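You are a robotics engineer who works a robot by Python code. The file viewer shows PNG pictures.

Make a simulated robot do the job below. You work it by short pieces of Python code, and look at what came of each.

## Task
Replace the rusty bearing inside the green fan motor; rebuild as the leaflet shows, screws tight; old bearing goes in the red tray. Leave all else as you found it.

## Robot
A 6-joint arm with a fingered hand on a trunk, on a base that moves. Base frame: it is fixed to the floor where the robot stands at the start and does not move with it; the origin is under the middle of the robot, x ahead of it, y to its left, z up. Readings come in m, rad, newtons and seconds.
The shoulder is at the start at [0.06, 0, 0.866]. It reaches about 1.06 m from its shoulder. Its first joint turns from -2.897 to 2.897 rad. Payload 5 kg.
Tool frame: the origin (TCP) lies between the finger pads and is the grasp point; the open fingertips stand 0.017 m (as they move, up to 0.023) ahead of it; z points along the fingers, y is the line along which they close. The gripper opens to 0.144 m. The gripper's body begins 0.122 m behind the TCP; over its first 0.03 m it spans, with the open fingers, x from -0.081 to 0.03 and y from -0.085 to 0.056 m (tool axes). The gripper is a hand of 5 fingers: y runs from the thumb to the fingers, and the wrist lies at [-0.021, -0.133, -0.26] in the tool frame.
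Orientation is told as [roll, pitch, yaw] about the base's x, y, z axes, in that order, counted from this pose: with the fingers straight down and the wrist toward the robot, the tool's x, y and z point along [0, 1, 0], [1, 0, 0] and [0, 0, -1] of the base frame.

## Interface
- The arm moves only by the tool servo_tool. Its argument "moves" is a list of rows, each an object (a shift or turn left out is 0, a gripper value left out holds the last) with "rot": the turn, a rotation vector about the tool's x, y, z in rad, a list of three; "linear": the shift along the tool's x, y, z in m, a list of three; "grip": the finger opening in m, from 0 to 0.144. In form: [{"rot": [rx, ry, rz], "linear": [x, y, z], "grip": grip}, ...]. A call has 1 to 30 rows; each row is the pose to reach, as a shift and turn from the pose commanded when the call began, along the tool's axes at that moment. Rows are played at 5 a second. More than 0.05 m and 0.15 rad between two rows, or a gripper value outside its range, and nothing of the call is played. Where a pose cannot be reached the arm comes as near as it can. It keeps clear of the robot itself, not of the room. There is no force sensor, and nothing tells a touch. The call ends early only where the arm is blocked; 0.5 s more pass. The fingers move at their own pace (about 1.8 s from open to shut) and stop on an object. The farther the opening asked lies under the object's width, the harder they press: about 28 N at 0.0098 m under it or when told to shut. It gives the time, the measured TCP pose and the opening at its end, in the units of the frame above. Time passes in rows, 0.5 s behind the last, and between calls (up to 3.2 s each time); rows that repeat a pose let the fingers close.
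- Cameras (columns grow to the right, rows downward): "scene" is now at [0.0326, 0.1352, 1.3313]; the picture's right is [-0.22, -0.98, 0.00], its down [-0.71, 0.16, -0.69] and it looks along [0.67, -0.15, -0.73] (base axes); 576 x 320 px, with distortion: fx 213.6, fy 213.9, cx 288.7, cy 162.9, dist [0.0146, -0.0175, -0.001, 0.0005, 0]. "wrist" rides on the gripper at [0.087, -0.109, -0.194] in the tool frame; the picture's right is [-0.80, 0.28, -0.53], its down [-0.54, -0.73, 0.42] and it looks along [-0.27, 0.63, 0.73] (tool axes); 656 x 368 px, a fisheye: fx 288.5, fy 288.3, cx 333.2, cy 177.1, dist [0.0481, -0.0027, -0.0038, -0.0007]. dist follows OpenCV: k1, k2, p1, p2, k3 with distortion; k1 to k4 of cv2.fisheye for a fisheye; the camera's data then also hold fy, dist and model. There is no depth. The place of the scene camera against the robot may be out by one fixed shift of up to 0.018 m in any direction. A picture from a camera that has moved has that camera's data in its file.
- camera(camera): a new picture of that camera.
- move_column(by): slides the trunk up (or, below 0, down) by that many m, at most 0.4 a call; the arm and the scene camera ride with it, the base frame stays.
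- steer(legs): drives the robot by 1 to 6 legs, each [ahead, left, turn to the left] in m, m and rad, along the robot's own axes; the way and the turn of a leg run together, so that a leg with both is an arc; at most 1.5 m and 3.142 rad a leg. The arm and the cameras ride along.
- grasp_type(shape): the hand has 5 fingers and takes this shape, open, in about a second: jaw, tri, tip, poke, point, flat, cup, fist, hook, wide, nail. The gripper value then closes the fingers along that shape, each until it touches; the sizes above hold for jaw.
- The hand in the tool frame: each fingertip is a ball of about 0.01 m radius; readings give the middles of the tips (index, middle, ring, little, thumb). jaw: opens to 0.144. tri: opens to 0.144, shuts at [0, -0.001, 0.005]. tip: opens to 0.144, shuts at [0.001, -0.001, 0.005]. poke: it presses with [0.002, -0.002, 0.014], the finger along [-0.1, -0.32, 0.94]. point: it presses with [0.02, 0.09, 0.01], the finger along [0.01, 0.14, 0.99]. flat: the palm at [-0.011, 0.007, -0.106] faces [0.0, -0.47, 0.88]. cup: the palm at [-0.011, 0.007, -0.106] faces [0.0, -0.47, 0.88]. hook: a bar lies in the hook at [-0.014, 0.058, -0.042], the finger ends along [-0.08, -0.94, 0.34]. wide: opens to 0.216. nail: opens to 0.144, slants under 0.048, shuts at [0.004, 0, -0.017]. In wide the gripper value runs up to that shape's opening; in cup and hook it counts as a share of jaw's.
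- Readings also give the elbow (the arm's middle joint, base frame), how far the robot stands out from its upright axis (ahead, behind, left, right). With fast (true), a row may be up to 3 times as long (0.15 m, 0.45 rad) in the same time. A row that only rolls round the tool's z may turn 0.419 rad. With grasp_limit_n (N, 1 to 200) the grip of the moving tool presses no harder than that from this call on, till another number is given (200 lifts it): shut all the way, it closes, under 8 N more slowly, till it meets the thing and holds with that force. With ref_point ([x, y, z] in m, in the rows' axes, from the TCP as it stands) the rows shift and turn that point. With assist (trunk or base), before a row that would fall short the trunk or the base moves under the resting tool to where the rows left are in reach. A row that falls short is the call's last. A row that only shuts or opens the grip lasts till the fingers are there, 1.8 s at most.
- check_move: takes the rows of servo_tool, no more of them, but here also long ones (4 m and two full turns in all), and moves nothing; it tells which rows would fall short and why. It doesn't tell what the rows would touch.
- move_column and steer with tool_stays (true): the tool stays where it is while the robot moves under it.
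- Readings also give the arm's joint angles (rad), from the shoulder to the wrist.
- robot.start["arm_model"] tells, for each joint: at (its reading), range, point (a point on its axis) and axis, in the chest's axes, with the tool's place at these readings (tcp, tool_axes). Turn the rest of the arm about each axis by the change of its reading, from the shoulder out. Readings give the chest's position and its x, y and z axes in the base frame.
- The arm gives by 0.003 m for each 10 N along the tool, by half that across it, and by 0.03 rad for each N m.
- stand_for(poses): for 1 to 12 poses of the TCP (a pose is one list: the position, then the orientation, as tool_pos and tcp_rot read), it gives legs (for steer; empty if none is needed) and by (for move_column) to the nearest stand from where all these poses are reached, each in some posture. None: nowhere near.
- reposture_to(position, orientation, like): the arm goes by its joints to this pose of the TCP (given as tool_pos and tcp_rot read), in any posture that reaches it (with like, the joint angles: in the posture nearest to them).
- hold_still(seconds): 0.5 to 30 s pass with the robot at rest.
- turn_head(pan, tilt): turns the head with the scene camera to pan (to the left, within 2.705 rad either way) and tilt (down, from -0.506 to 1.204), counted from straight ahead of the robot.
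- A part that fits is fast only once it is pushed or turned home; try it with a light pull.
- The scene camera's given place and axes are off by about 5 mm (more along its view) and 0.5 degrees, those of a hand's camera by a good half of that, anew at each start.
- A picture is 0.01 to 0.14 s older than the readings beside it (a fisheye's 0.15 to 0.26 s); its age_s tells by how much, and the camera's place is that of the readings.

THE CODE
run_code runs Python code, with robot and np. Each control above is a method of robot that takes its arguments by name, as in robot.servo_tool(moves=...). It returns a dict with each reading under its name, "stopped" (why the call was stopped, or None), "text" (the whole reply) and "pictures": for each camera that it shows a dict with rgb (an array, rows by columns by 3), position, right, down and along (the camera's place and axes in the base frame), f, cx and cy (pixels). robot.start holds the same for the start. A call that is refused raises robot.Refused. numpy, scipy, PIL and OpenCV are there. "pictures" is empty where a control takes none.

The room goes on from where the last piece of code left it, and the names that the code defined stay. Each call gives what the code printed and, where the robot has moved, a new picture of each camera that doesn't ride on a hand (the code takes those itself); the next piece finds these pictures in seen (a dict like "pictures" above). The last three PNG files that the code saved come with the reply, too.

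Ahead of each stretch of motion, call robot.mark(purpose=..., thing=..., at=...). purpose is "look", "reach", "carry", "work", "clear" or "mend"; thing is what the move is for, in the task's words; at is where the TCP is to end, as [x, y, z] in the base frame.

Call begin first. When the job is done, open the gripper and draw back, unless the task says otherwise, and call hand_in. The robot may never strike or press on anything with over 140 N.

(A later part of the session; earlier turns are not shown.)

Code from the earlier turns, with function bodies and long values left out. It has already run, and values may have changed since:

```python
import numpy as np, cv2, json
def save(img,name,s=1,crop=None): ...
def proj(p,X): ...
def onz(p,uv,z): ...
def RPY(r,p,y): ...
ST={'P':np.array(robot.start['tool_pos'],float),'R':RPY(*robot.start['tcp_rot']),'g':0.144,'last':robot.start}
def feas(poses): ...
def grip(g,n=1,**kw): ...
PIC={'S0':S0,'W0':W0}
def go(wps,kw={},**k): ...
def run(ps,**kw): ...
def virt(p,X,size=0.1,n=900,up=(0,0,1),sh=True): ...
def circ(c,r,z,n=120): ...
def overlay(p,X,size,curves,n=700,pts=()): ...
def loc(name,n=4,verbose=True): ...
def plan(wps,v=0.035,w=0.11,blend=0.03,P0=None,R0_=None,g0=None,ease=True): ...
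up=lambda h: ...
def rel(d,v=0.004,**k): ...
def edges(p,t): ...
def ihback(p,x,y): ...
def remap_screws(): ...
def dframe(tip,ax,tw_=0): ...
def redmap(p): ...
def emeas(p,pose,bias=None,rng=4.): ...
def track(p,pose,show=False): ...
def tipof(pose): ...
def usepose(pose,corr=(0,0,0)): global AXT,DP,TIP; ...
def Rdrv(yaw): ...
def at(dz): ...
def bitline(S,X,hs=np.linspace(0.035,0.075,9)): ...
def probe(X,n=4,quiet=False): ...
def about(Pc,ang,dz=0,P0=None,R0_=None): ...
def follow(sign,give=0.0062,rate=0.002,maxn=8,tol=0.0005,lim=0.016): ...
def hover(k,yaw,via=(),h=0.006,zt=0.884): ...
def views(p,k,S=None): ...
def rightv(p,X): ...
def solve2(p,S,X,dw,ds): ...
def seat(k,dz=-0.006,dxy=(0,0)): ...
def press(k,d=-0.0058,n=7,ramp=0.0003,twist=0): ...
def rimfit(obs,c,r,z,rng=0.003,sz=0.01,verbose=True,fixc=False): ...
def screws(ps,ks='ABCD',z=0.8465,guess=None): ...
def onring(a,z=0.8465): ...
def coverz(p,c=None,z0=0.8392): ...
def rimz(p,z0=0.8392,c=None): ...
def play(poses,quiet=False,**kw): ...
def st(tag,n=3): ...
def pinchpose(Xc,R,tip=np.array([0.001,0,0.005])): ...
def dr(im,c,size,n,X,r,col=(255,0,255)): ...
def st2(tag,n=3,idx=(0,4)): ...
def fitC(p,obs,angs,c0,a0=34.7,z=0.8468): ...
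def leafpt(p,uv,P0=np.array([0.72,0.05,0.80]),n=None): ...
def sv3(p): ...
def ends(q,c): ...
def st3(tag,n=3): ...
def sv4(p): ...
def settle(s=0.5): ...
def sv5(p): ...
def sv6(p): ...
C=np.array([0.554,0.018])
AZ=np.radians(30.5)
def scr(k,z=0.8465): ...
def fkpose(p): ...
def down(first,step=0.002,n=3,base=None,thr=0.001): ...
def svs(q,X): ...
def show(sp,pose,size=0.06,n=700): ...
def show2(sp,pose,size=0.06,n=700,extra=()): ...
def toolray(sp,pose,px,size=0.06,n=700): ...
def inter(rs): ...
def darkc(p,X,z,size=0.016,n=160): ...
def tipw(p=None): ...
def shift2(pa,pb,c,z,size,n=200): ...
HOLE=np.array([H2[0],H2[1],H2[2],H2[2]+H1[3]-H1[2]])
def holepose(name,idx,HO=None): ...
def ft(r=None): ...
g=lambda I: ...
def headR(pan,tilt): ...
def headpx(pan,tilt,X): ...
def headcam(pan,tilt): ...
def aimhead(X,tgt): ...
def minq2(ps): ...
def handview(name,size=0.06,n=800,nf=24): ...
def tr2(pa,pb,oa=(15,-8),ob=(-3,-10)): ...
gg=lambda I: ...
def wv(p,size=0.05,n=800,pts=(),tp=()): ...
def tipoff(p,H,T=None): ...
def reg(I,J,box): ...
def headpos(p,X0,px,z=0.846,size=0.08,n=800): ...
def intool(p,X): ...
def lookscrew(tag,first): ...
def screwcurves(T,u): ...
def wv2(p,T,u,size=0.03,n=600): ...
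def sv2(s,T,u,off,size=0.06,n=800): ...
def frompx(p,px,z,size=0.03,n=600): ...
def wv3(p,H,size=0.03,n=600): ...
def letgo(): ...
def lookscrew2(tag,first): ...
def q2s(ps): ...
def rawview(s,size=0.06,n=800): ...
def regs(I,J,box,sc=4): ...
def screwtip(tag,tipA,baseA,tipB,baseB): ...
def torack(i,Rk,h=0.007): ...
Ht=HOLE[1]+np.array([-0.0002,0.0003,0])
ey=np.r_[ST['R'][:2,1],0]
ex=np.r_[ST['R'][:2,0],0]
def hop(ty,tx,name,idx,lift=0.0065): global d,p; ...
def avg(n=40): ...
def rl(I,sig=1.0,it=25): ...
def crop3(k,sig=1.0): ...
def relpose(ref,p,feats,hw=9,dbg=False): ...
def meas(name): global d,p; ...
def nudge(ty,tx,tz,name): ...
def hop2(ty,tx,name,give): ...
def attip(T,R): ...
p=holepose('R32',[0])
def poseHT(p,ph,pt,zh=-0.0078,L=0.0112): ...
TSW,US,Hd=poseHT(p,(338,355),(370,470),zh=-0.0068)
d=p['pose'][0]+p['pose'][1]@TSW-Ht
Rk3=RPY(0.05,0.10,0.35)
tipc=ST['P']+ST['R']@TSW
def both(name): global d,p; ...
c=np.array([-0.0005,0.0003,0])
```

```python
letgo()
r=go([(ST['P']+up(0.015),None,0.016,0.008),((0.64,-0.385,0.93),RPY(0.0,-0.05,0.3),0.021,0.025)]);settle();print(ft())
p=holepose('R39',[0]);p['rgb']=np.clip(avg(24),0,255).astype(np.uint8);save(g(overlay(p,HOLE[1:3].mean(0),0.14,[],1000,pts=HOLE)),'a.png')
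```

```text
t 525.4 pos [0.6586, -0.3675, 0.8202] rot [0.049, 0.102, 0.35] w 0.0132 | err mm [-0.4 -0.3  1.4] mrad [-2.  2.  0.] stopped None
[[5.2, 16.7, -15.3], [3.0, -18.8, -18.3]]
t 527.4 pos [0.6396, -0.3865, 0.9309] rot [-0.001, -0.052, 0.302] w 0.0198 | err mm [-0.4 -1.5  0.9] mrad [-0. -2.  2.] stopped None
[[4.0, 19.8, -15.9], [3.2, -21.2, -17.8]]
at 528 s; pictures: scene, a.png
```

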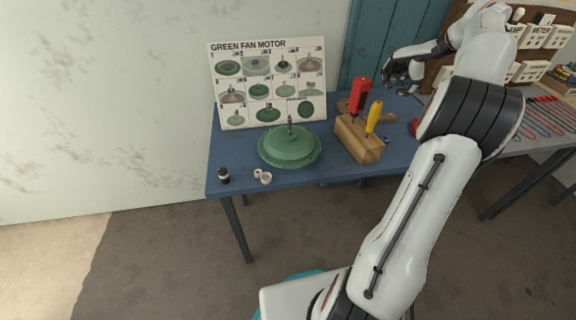

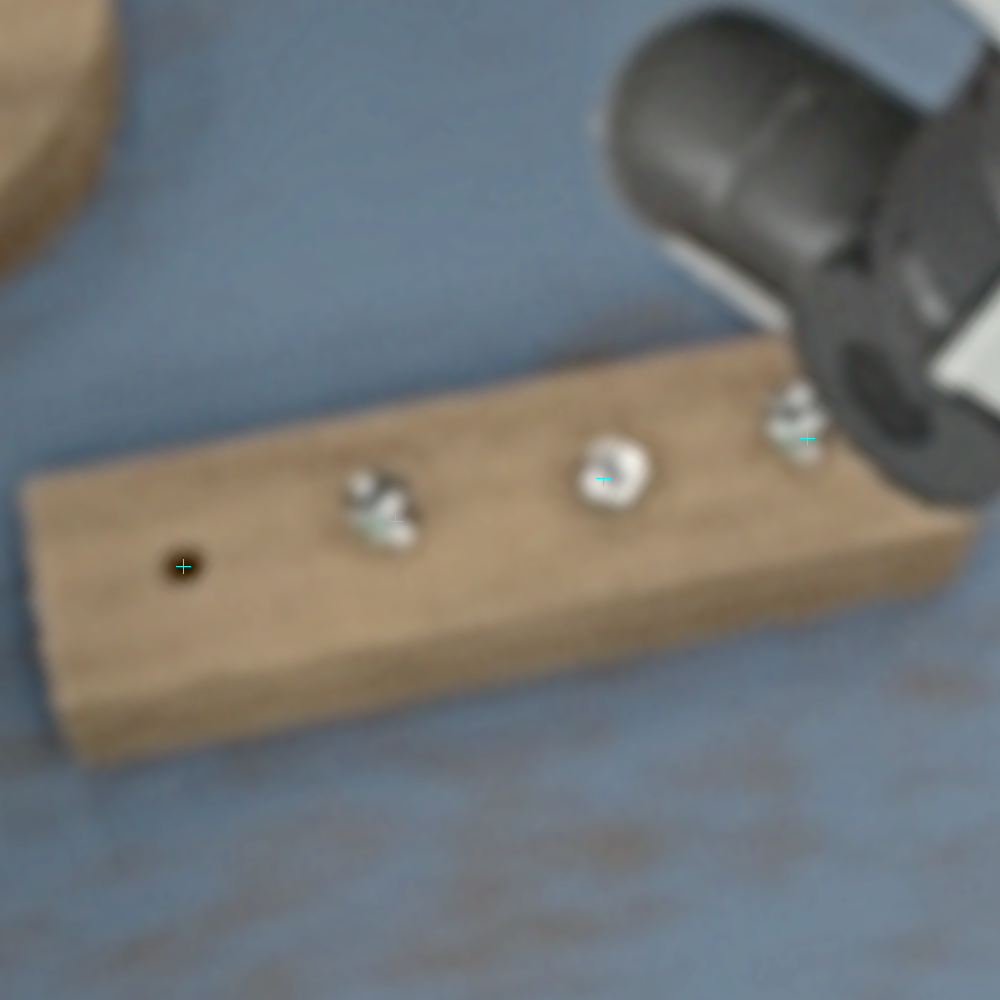

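```python
Rd=RPY(-0.3,0,AZ-np.pi/2);print(Rd.T@np.array([0,0,-1]))
wantD=np.array([0.0035,0.0,-0.0099]);Xs=scr('D',0.8455)+np.array([0.001,0.0,0]);Pd=Xs-Rd@wantD
wps=[((0.60,-0.35,1.06),RPY(-0.05,-0.15,0.1),0.021),((0.60,-0.14,1.09),RPY(-0.15,-0.1,-0.45)),((0.635,0.05,1.03),RPY(-0.25,0,-0.95)),(Pd+up(0.11),Rd),(Pd+up(0.028),Rd,None,0.025)]
ps=plan(wps,v=0.04,blend=0.05);print(len(ps),feas(ps),minq2(ps))
print(np.round([p_[0] for p_ in ps],3))
assert feas(ps)[0]<1e-3
robot.mark(purpose='reach',thing='far-left screw of the motor cover',at=[float(v) for v in Pd])
r=run(ps);settle();print(ft())
p=loc('D1');save(p['rgb'],'w.png',2)
save(overlay(p,scr('D'),0.08,[circ(C,0.1074,0.8392,400),circ(C,0.087,0.8392,400)],800,pts=[scr('D')]),'a.png')
```

```text
[ 0.2955 -0.      0.9553]
22 (np.float64(8.202728365219031e-06), np.float64(0.07092374379334797), np.float64(0.27495172823866204), array([-0.3602,  0.4273,  0.    ,  1.3643, -1.2746,  1.8538,  0.8036])) -0.07917534398807864
[[ 0.633 -0.379  0.951]
 [ 0.623 -0.37   0.987]
 [ 0.612 -0.36   1.022]
 [ 0.604 -0.342  1.049]
 [ 0.6   -0.313  1.064]
 [ 0.6   -0.276  1.071]
 [ 0.6   -0.238  1.076]
 [ 0.6   -0.2    1.081]
 [ 0.601 -0.162  1.085]
 [ 0.604 -0.125  1.083]
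 [ 0.609 -0.089  1.074]
 [ 0.616 -0.053  1.062]
 [ 0.623 -0.017  1.051]
 [ 0.629  0.019  1.039]
 [ 0.633  0.045  1.019]
 [ 0.634  0.057  0.987]
 [ 0.634  0.061  0.958]
 [ 0.633  0.064  0.928]
 [ 0.633  0.064  0.9  ]
 [ 0.633  0.064  0.876]
 [ 0.633  0.064  0.867]
 [ 0.633  0.064  0.865]]
t 533.1 pos [0.6321, 0.0642, 0.8677] rot [-0.303, 0.0, -1.037] w 0.0198 | err mm [-1.2  0.   2.6] mrad [-2.  3.  1.] stopped None
[[4.0, 19.8, -15.9], [3.2, -21.2, -17.8]]
D1 38 pose [0.6317 0.0647 0.8669] [-0.303  -0.0006 -1.0368] vs cmd [-1.6  0.5  1.8] [-2.1  2.3  1.7]
at 534 s; pictures: scene, w.png, a.png
```

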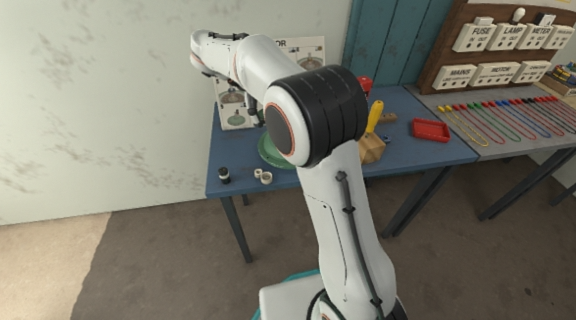

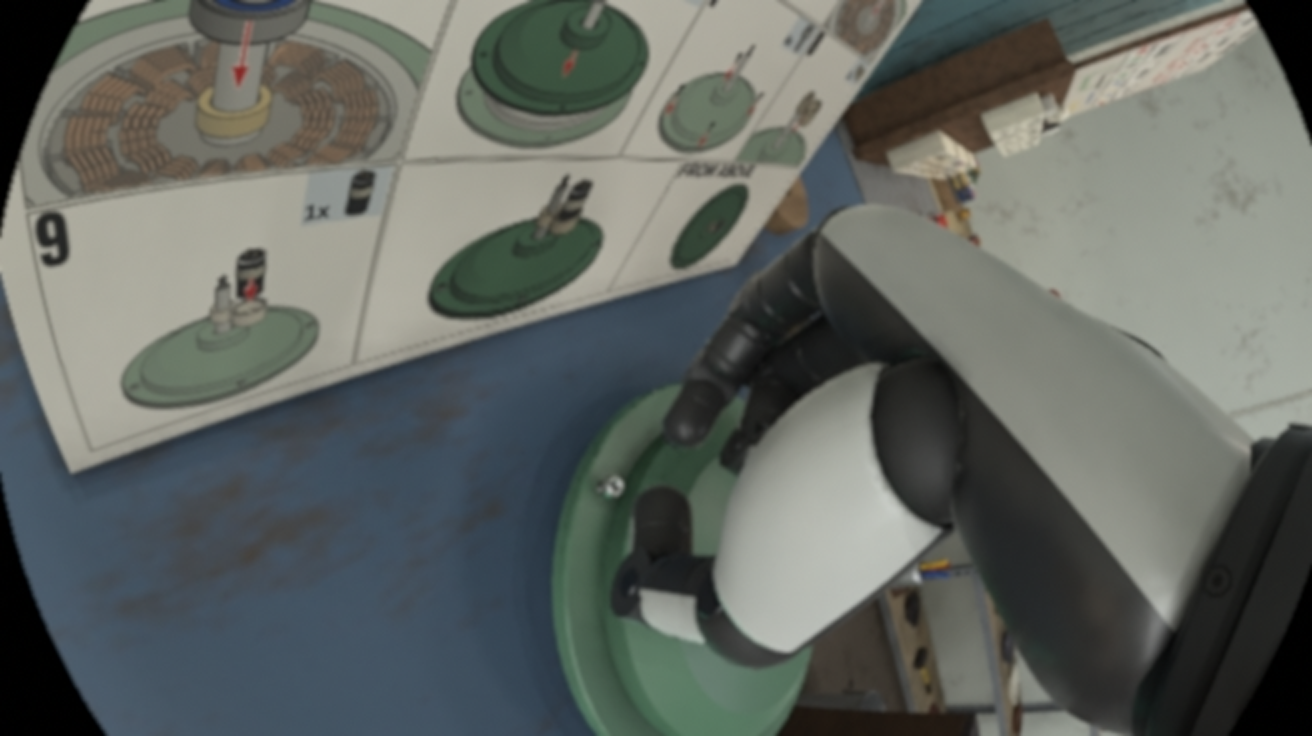

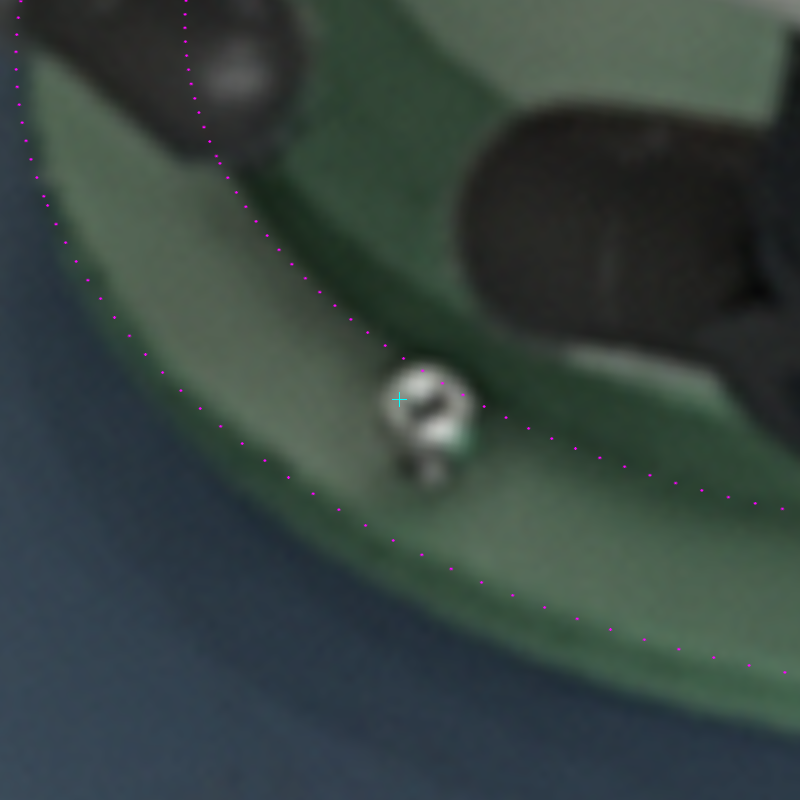

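```python
Xh,uv1=headpos(p,scr('D'),(428,407),0.8457);print(Xh,intool(p,Xh)*1000);X0=Xh.copy()
d=Xh+up(0.006)-(p['pose'][0]+p['pose'][1]@wantD);print(d)
r=go([(ST['P']+np.r_[d[:2],d[2]+0.008],None,None,0.009),(ST['P']+d,None,None,0.005)],blend=0.003);settle()
p=loc('D2');print(intool(p,X0)*1000,intool(p,X0+up(0.006))*1000)
save(wv(p,0.06,pts=[X0],tp=[wantD+0.006*np.array([0.2955,0,0.9553])]),'a.png')
```

```text
[0.6352 0.0686 0.8457] [11.0686 -1.6601 18.7344]
[-0.002   0.0007 -0.0236]
t 535.2 pos [0.6298, 0.0645, 0.8435] rot [-0.303, 0.0, -1.037] w 0.0198 | err mm [-1.6 -0.4  2. ] mrad [-2.  3.  1.] stopped None
D2 33 pose [0.631  0.0648 0.8427] [-0.303  -0.0006 -1.0368] vs cmd [-0.4 -0.1  1.2] [-2.   2.3  1.6]
[ 4.373  -1.1618 -4.5311] [  2.5827  -1.1583 -10.2577]
at 536 s; pictures: scene, a.png
```

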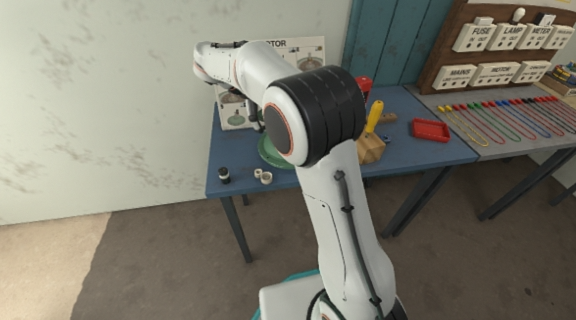

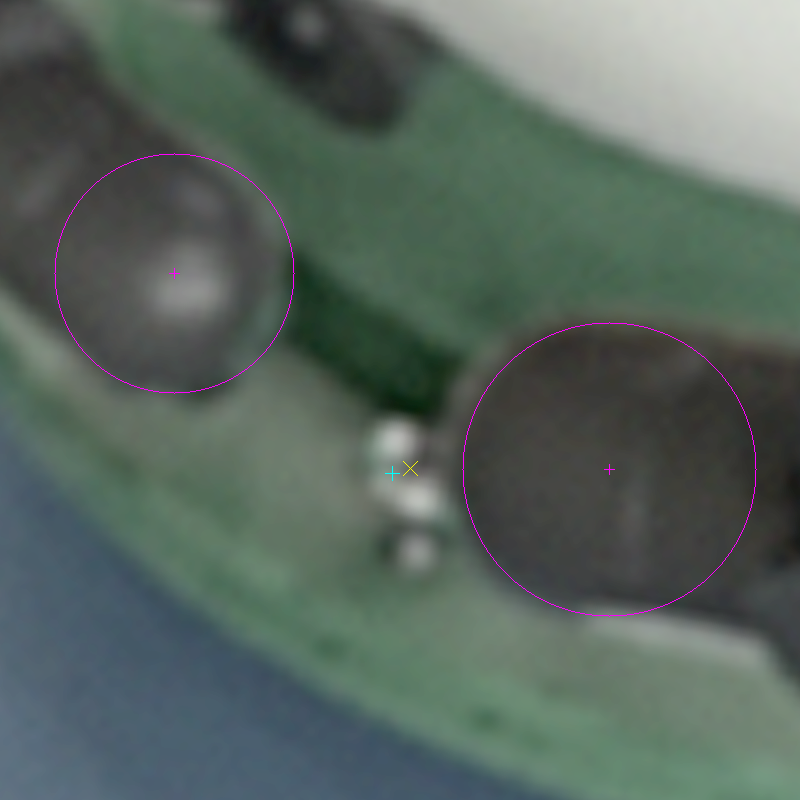

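```python
c=ST['R']@np.array([-0.0014,-0.0011,0]);c[2]=0
r=go([(ST['P']+c-up(0.002),),(ST['P']+c-up(0.0057),)],v=0.003,blend=0.0005);settle();print(ft())
p=loc('D3');print(intool(p,X0)*1000)
save(wv(p,0.06,pts=[X0],tp=[wantD]),'a.png')
```

```text
t 537.0 pos [0.6287, 0.0647, 0.8389] rot [-0.303, 0.0, -1.037] w 0.0198 | err mm [-1.  -0.5  3.1] mrad [-2.  3.  1.] stopped None
[[4.0, 19.8, -15.9], [3.2, -21.2, -17.8]]
D3 33 pose [0.6295 0.0656 0.8378] [-0.303  -0.0004 -1.0368] vs cmd [-0.1  0.4  2. ] [-1.9  2.3  1.6]
[ 3.7448  0.2919 -9.4896]
at 538 s; pictures: scene, a.png
```

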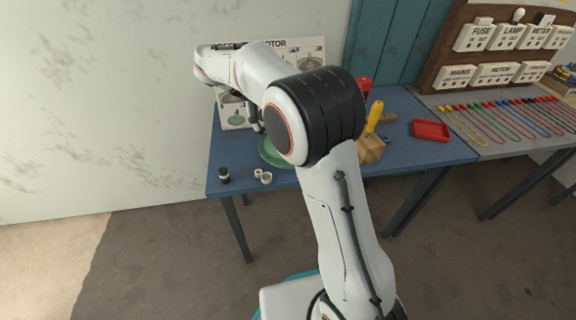

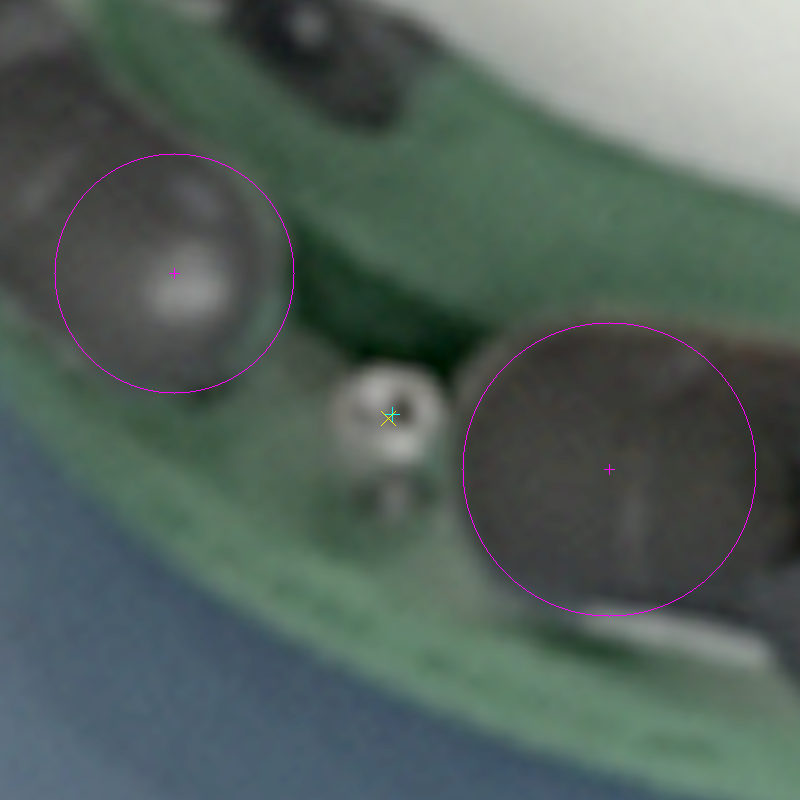

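```python
r=grip(0.0,grasp_limit_n=5);print(ft())
robot.mark(purpose='carry',thing='far-left screw (to the screw rack)',at=[float(v) for v in HOLE[0]])
r=go([(ST['P']+up(0.012),None,None,0.004),(ST['P']+up(0.04),None,None,0.008)]);settle();print(ft())
p=loc('D5',n=20)
def dec(p,size=0.03,n=600,k=2.2):
    q=dict(p);q['rgb']=np.clip(rl(p['rgb'],1.0),0,255).astype(np.uint8)
    P,Rt=p['pose'];X=P+Rt@np.array([0.006,0.0,-0.008]);im=virt(q,X,size,n,sh=False)[0];return np.clip((im.astype(float)-10)*k,0,255).astype(np.uint8)
US=np.array([0.2955,0,0.9553]);TSW=np.array([0.0037,-0.001,-0.0095])+0.0133*US
save(np.hstack([dec(p,k=1.6),wv2(p,TSW,US)]),'b.png');save(wv(p,0.08,pts=[np.r_[X0[:2],0.8392]]),'a.png')
```

```text
t 539.2 pos [0.6302, 0.0633, 0.8382] rot [-0.303, 0.0, -1.037] w 0.0019 | err mm [ 0.5 -1.9  2.4] mrad [-2.  3.  1.] stopped None
[[4.4, 9.8, -16.6], [2.8, -12.7, -17.8]]
t 541.2 pos [0.6294, 0.0654, 0.8764] rot [-0.303, 0.0, -1.037] w 0.0001 | err mm [-0.3  0.2  0.6] mrad [-2.  3.  1.] stopped None
[[4.7, 7.3, -16.0], [2.8, -11.0, -19.1]]
D5 41 pose [0.6298 0.0656 0.8769] [-0.304  -0.0004 -1.0371] vs cmd [0.1 0.5 1.1] [-2.4  3.3  1.4]
at 542 s; pictures: scene, b.png, a.png
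```

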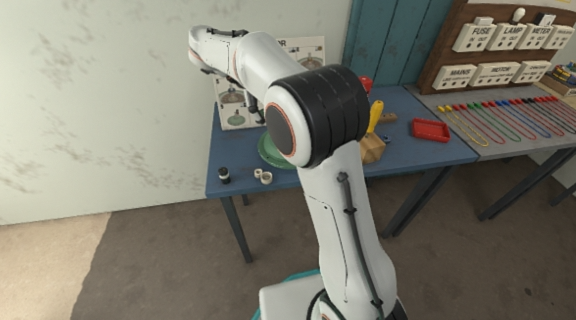

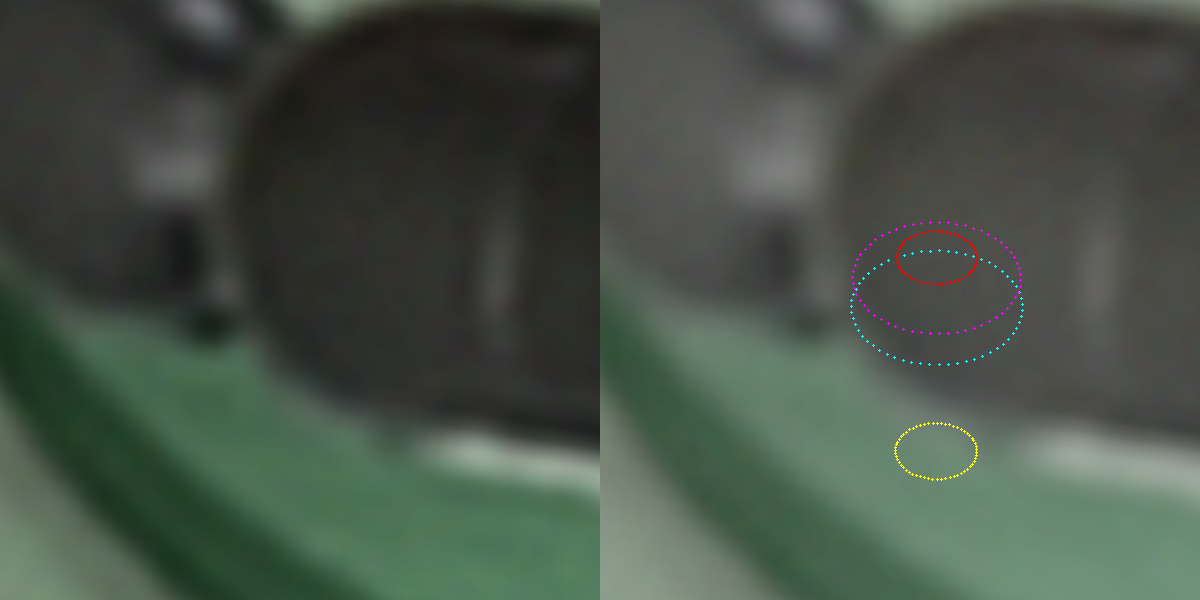

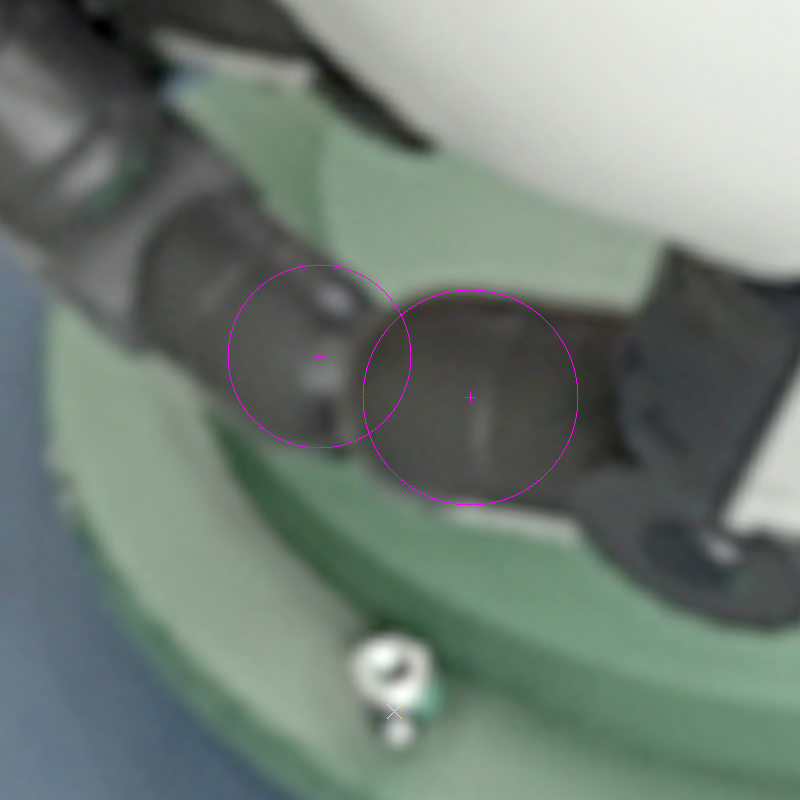

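```python
robot.mark(purpose='mend',thing='far-left screw of the motor cover',at=[float(v) for v in ST['P']-up(0.041)])
im,back,fwd=virt(p,p['pose'][0]+p['pose'][1]@np.array([0.004,-0.002,-0.014]),0.08,800)
X1=onz(p,back(392,670),0.8457)[0];print(X1,X0)
Rd2=RPY(-0.26,0,AZ-np.pi/2);wantD=np.array([0.0035,-0.0005,-0.011])
err=p['pose'][0]-ST['P'];Pd=X1-Rd2@wantD-np.array([-0.0002,0.0003,0.0015])
ST['g']=0.0
r=go([(Pd+up(0.02),Rd2,0.021,0.006),(Pd+up(0.005),Rd2,0.021,0.005)]);settle();print(ft())
p=loc('D6');print(intool(p,X1)*1000)
save(wv(p,0.06,pts=[X1],tp=[wantD+0.005*np.array([0.257,0,0.966])]),'a.png')
```

```text
[0.6352 0.068  0.8457] [0.6352 0.0686 0.8457]
t 543.9 pos [0.6297, 0.064, 0.8414] rot [-0.263, 0.0, -1.037] w 0.02 | err mm [-0.6 -0.1  1.9] mrad [-2.  3.  1.] stopped None
[[4.0, 21.2, -15.0], [2.9, -21.1, -17.4]]
D6 33 pose [0.6302 0.0638 0.8409] [-0.2633  0.0018 -1.038 ] vs cmd [-0.2 -0.4  1.5] [-0.2  3.8  0.4]
[ 5.0698 -1.0841 -6.3137]
at 544 s; pictures: scene, a.png
```

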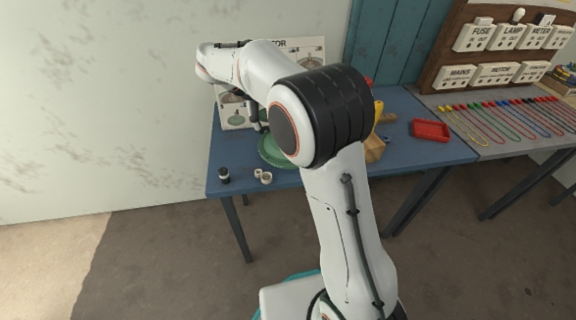

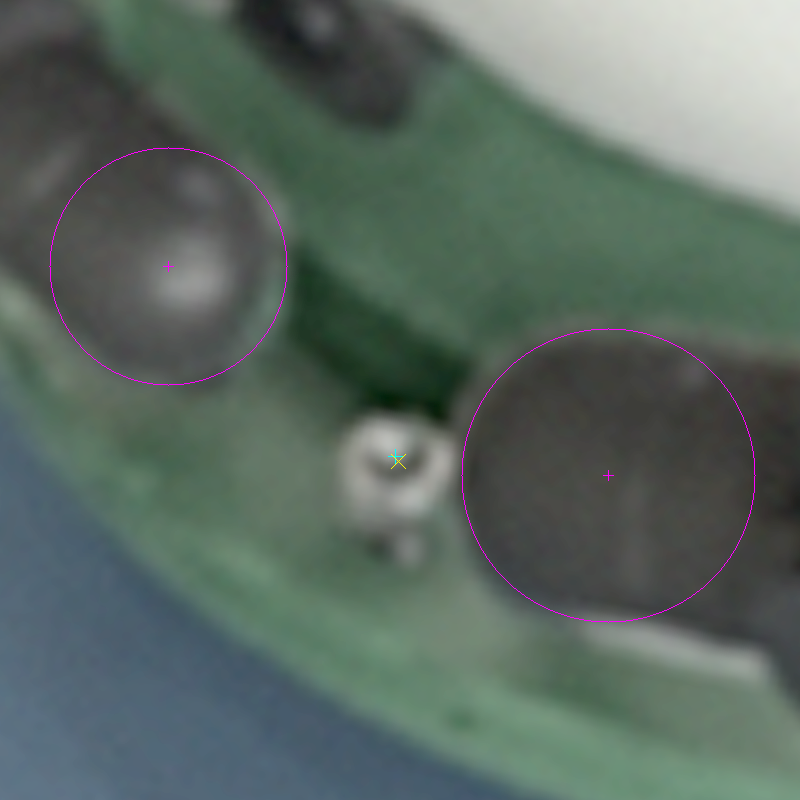

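```python
r=rel(-up(0.0054),v=0.003);settle();print(ft())
p=loc('D7');print(intool(p,X1)*1000);a=wv(p,0.06,pts=[X1],tp=[wantD])
r=grip(0.0,grasp_limit_n=5);print(ft())
robot.mark(purpose='carry',thing='far-left screw (to the screw rack)',at=[float(v) for v in HOLE[0]])
r=go([(ST['P']+up(0.012),None,None,0.003),(ST['P']+up(0.025),None,None,0.008)]);settle();print(ft())
p=loc('D8',n=20)
US=np.array([0.257,0,0.966]);TSW=np.array([0.0037,-0.001,-0.0103])+0.0133*US
save(np.hstack([dec(p,k=1.6),wv2(p,TSW,US)]),'b.png');save(np.hstack([a,wv(p,0.08,pts=[np.r_[X1[:2],0.8392]])]),'a.png')
```

```text
t 545.3 pos [0.6295, 0.0628, 0.8371] rot [-0.264, 0.001, -1.037] w 0.0205 | err mm [-0.8 -1.3  3. ] mrad [-1.  4.  1.] stopped None
[[4.0, 21.2, -15.0], [2.9, -21.1, -17.4]]
D7 33 pose [0.6297 0.0635 0.8363] [-0.2624  0.0008 -1.0379] vs cmd [-0.6 -0.6  2.3] [-0.5  2.5  0.5]
[  4.3934  -1.0694 -10.8681]
t 547.3 pos [0.6293, 0.0631, 0.837] rot [-0.264, 0.002, -1.039] w 0.0043 | err mm [-1.  -1.   2.9] mrad [-0.  4. -1.] stopped None
[[5.2, 10.6, -16.9], [3.3, -14.0, -19.1]]
t 549.4 pos [0.6307, 0.064, 0.8605] rot [-0.262, 0.003, -1.036] w 0.0 | err mm [ 0.4 -0.1  1.4] mrad [2. 3. 2.] stopped None
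[[6.2, 7.0, -16.5], [3.7, -10.8, -17.6]]
D8 37 pose [0.63   0.0643 0.8603] [-0.2634  0.0019 -1.0377] vs cmd [-0.4  0.2  1.2] [-0.1  3.9  0.7]
at 550 s; pictures: scene, b.png, a.png
```

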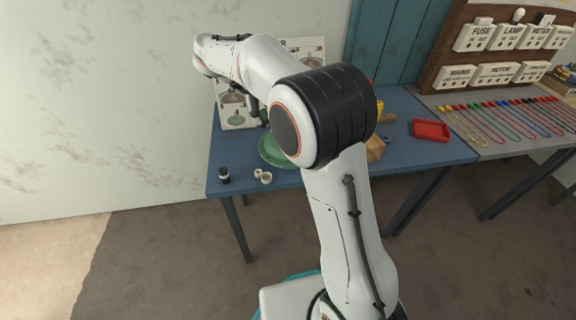

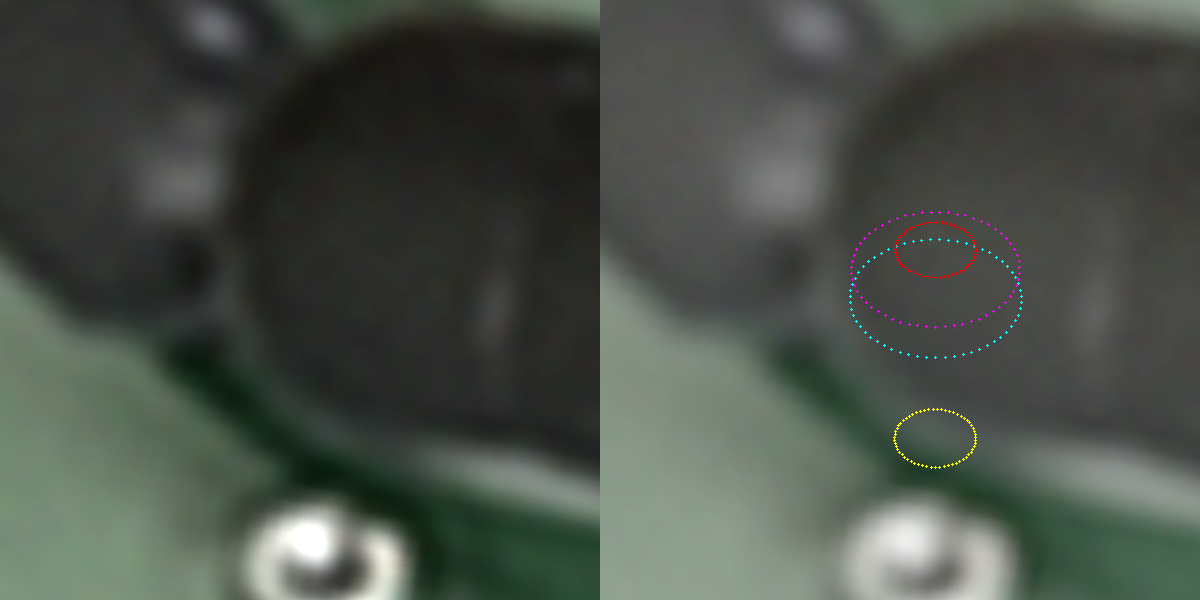

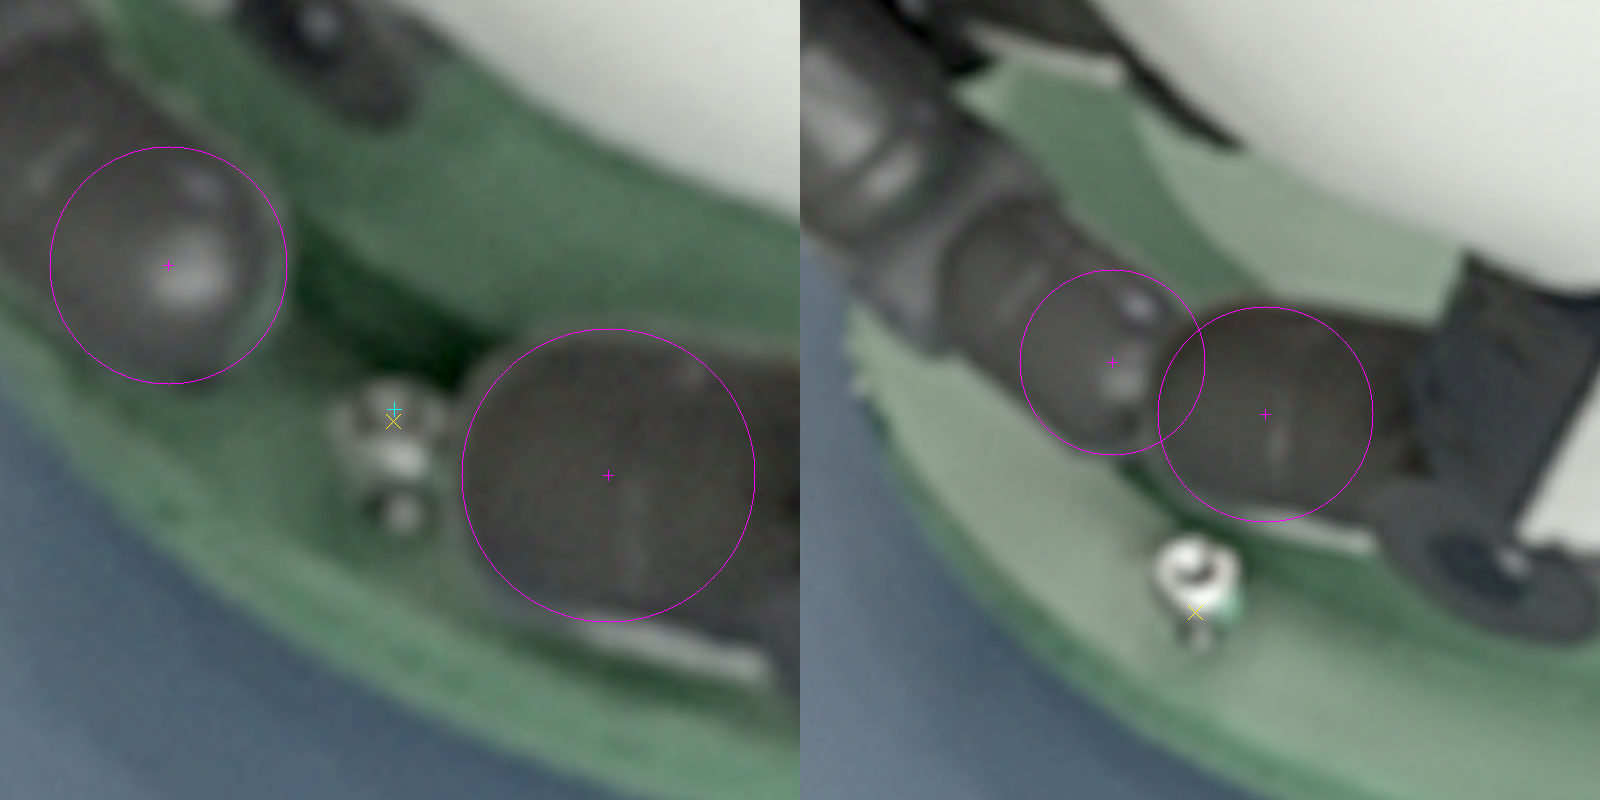

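```python
def sview(k,X,size=0.024,n=400):
    q=dict(PIC[k]);q['rgb']=np.clip(rl(q['rgb'],0.9,15),0,255).astype(np.uint8)
    im,back,fwd=virt(q,np.r_[X[:2],0.843],size,n,sh=False);im=np.ascontiguousarray(g(im))
    for z in (0.8392,0.8432,0.8472):
        y=fwd(np.r_[X[:2],z])[0];cv2.line(im,(0,int(y[1])),(40,int(y[1])),(255,0,255),1);cv2.line(im,(n-40,int(y[1])),(n,int(y[1])),(255,0,255),1)
    v=X-q['position'];cv2.putText(im,'%s el%.0f d%.2f'%(k,np.degrees(np.arctan2(-v[2],np.hypot(*v[:2]))),np.linalg.norm(v)),(5,15),0,0.5,(255,255,0));return im
XA=np.array([0.5022,0.1011,0.843]);XD=np.r_[X1[:2],0.843];XB=np.array([0.4707,-0.0329,0.843]);XC=np.array([0.6047,-0.064,0.843])
for nm,X in (('A',XA),('B',XB),('C',XC),('D',XD)):
    c=[]
    for k,p_ in PIC.items():
        if p_.get('model')=='fisheye' and 'pose' in p_ and (k[0] in 'BCD' or (k[0]=='W' and k[1:].isdigit() and int(k[1:])>=89)):
            uv=proj(p_,X)[0];v=X-p_['position']
            if 20<uv[0]<640 and 10<uv[1]<358 and np.linalg.norm(v)<0.33: c.append((k,int(np.degrees(np.arctan2(-v[2],np.hypot(*v[:2]))))))
    print(nm,c)
save(np.vstack([np.hstack([sview('W90',XA),sview('W91',XA),sview('B1',XB),sview('C1',XC)]),np.hstack([sview('D1',XD),sview('D6',XD),sview('D8',XD),sview('B1',XD)])]),'a.png')
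```

```text
A [('W90', 13), ('W91', 54), ('W92', 51), ('W93', 49), ('W94', 49), ('W95', 50), ('W96', 53), ('C1', 54), ('C2', 51), ('C3', 50), ('C4', 50), ('C5', 55), ('B1', 86), ('B2', 86), ('B3', 85), ('B5', 86)]
B [('W89', 13), ('W90', 7), ('C1', 84), ('C2', 85), ('C3', 85), ('C4', 85), ('C5', 86), ('B1', 57), ('B2', 54), ('B3', 53), ('B5', 59)]
C [('W89', 8), ('W90', 5), ('C1', 58), ('C2', 55), ('C3', 53), ('C4', 53), ('C5', 58), ('B1', 46), ('B2', 43), ('B3', 42), ('B5', 48)]
D [('W89', 9), ('W90', 6), ('C1', 46), ('C2', 44), ('C3', 42), ('C4', 42), ('C5', 48), ('B1', 54), ('B2', 52), ('B3', 51), ('B5', 56), ('D1', 46), ('D2', 42), ('D3', 41), ('D5', 47), ('D6', 44), ('D7', 43), ('D8', 47)]
at 550 s; pictures: a.png
```

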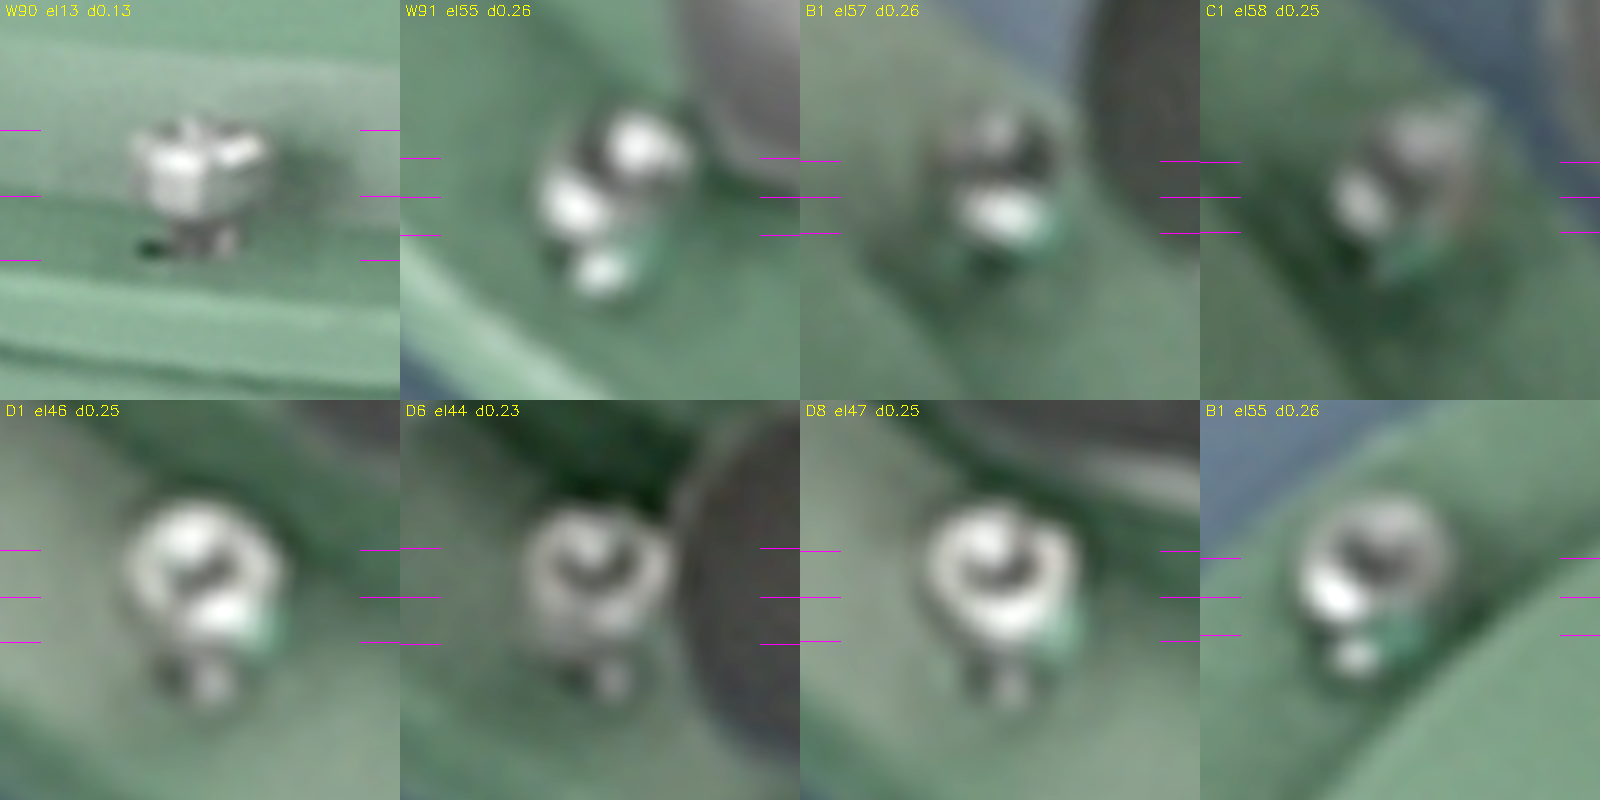

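```python
robot.mark(purpose='mend',thing='far-left screw of the motor cover',at=[float(v) for v in Pd])
ST['g']=0.0;Pg=Pd+np.array([0.0005,0.0006,-0.0008])
r=go([(Pg+up(0.016),Rd2,0.021,0.003),(Pg,Rd2,0.021,0.004)]);settle();print(ft())
p=loc('D9');print(intool(p,X1)*1000);a=wv(p,0.06,pts=[X1],tp=[wantD])
r=grip(0.0,grasp_limit_n=12);settle();print(ft());p=loc('D10');z0=p['pose'][0][2]-ST['P'][2]
for i in range(2):
    r=rel(up(0.002),v=0.001);settle();p=loc('D1%d'%(i+1),verbose=False);print('give',(p['pose'][0]-ST['P'])*1000,ft())
save(np.hstack([a,wv(p,0.06,pts=[X1,np.r_[X1[:2],0.8392]])]),'a.png')
```

```text
t 552.1 pos [0.6294, 0.0638, 0.8363] rot [-0.266, 0.0, -1.04] w 0.0204 | err mm [-1.4 -0.9  2.6] mrad [-3.  5. -2.] stopped None
[[3.9, 21.7, -15.8], [2.7, -21.5, -17.2]]
D9 33 pose [0.63   0.0645 0.8362] [-0.2615 -0.0005 -1.0384] vs cmd [-0.9 -0.3  2.6] [-1.2  1.   0.1]
[  3.6887  -0.3616 -10.793 ]
t 553.9 pos [0.6302, 0.0646, 0.8362] rot [-0.262, 0.003, -1.036] w 0.0043 | err mm [-0.6 -0.1  2.5] mrad [2. 3. 2.] stopped None
[[5.1, 10.5, -16.1], [3.1, -14.2, -17.6]]
D10 32 pose [0.6306 0.0643 0.8361] [-0.2616  0.0013 -1.0375] vs cmd [-0.2 -0.4  2.4] [0.3 2.1 1. ]
t 555.2 pos [0.6311, 0.0642, 0.8364] rot [-0.263, 0.001, -1.039] w 0.003 | err mm [ 0.3 -0.5  0.7] mrad [-1.  3. -1.] stopped None
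give [-0.3099 -0.4136  1.1173] [[5.1, 10.5, -16.1], [3.1, -14.2, -17.6]]
t 557.0 pos [0.6305, 0.0638, 0.84] rot [-0.265, 0.001, -1.039] w 0.0005 | err mm [-0.3 -0.9  2.3] mrad [-2.  5. -1.] stopped None
give [-0.8207 -0.3399  1.2988] [[5.1, 10.5, -16.1], [3.1, -13.2, -17.5]]
at 557 s; pictures: scene, a.png
```

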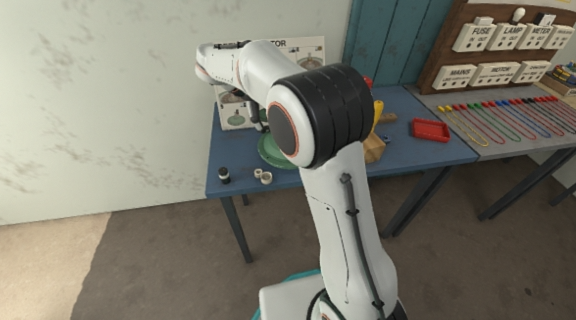

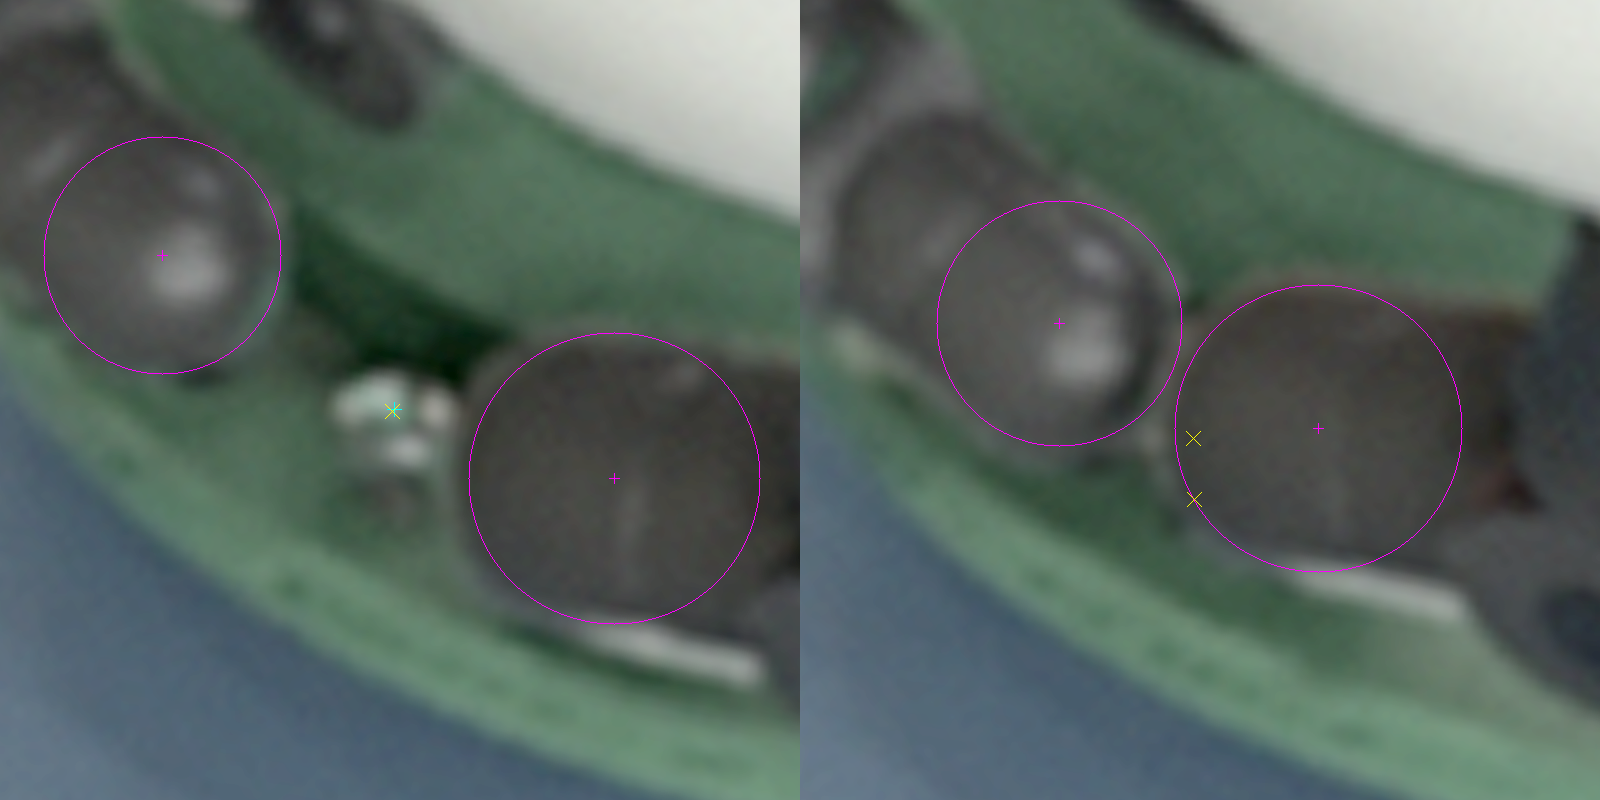

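```python
r=go([(ST['P']+up(0.008),None,None,0.002),(ST['P']+up(0.02),None,None,0.006)]);settle();print(ft())
p=loc('D13',n=20)
save(np.hstack([dec(p,k=1.6),wv2(p,TSW,US)]),'b.png');save(wv(p,0.08,pts=[np.r_[X1[:2],0.8392]]),'a.png')
```

```text
t 559.1 pos [0.6312, 0.0649, 0.8602] rot [-0.263, 0.002, -1.036] w 0.0004 | err mm [0.4 0.2 2.5] mrad [0. 4. 2.] stopped None
[[5.0, 9.5, -15.5], [3.1, -13.2, -17.5]]
D13 36 pose [0.6305 0.065  0.859 ] [-0.2631  0.0019 -1.0376] vs cmd [-0.3  0.2  1.4] [0.1 3.6 0.9]
at 560 s; pictures: scene, b.png, a.png
```

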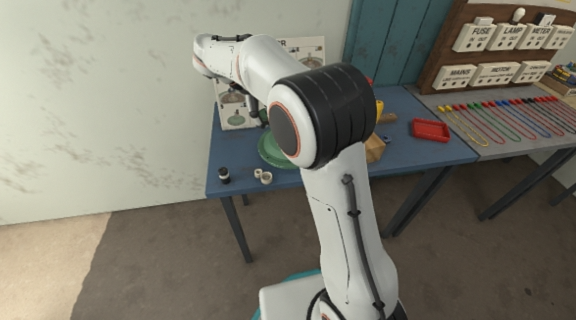

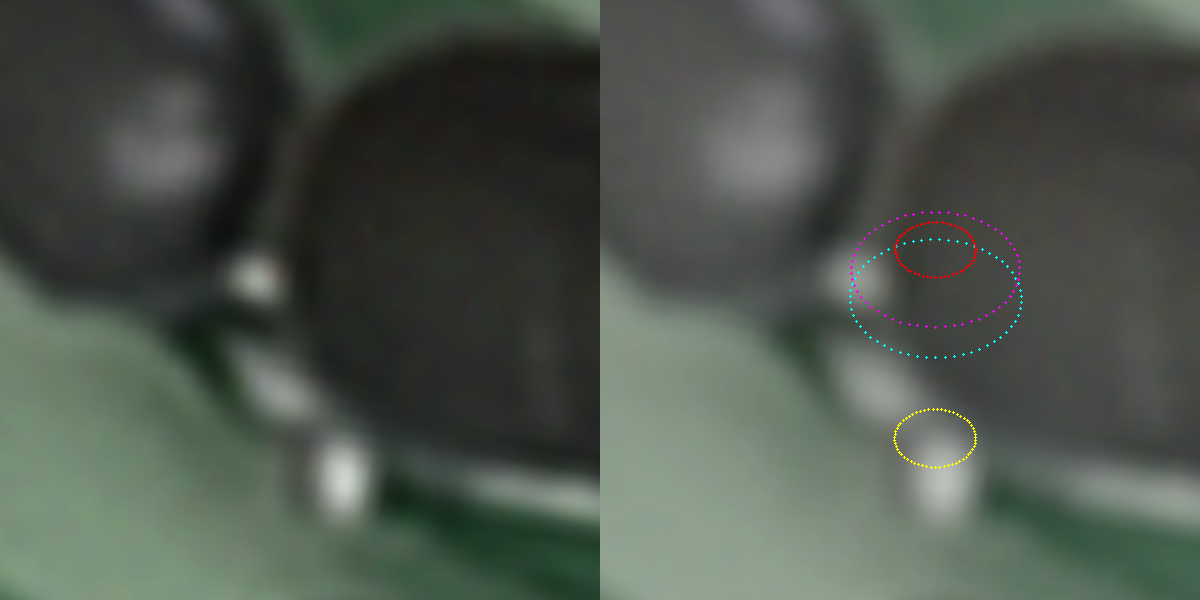

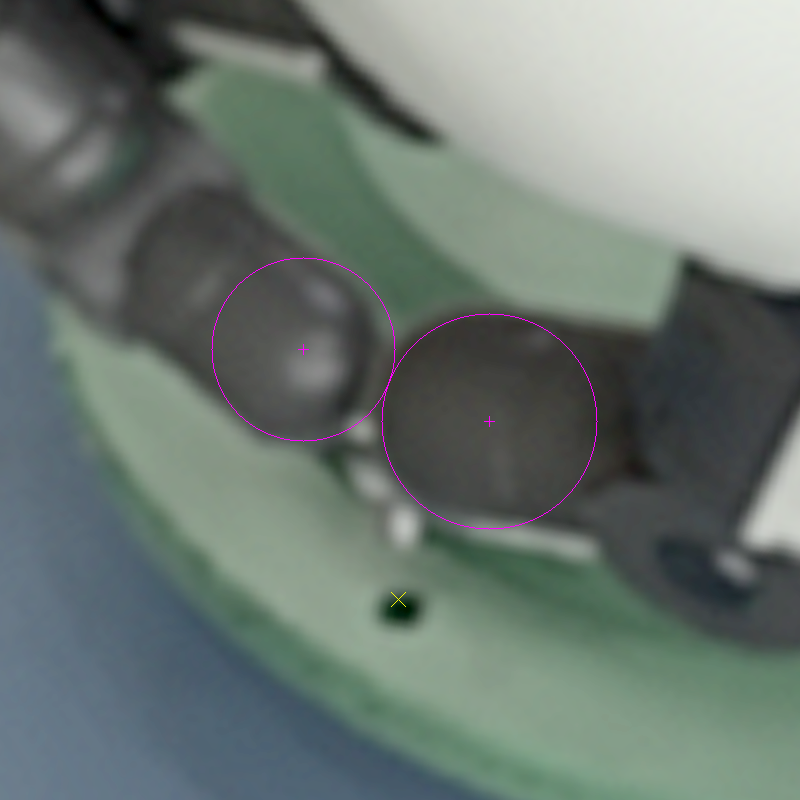

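```python
robot.mark(purpose='carry',thing='far-left screw (to the screw rack)',at=[float(v) for v in HOLE[0]])
a=dec(p,k=1.6)
r=go([(ST['P']+up(0.05),None,None,0.012)]);settle();print(ft())
p=loc('D14',n=20)
save(np.hstack([a,dec(p,k=1.6)]),'b.png')
```

```text
t 561.1 pos [0.6292, 0.0644, 0.9091] rot [-0.262, 0.002, -1.036] w 0.0004 | err mm [-1.6 -0.3  1.4] mrad [1. 3. 2.] stopped None
[[5.0, 9.5, -15.5], [3.1, -13.2, -17.5]]
D14 50 pose [0.6294 0.0645 0.9086] [-0.2643  0.0014 -1.0381] vs cmd [-1.4 -0.2  0.9] [-0.9  4.4  0.4]
at 562 s; pictures: scene, b.png
```

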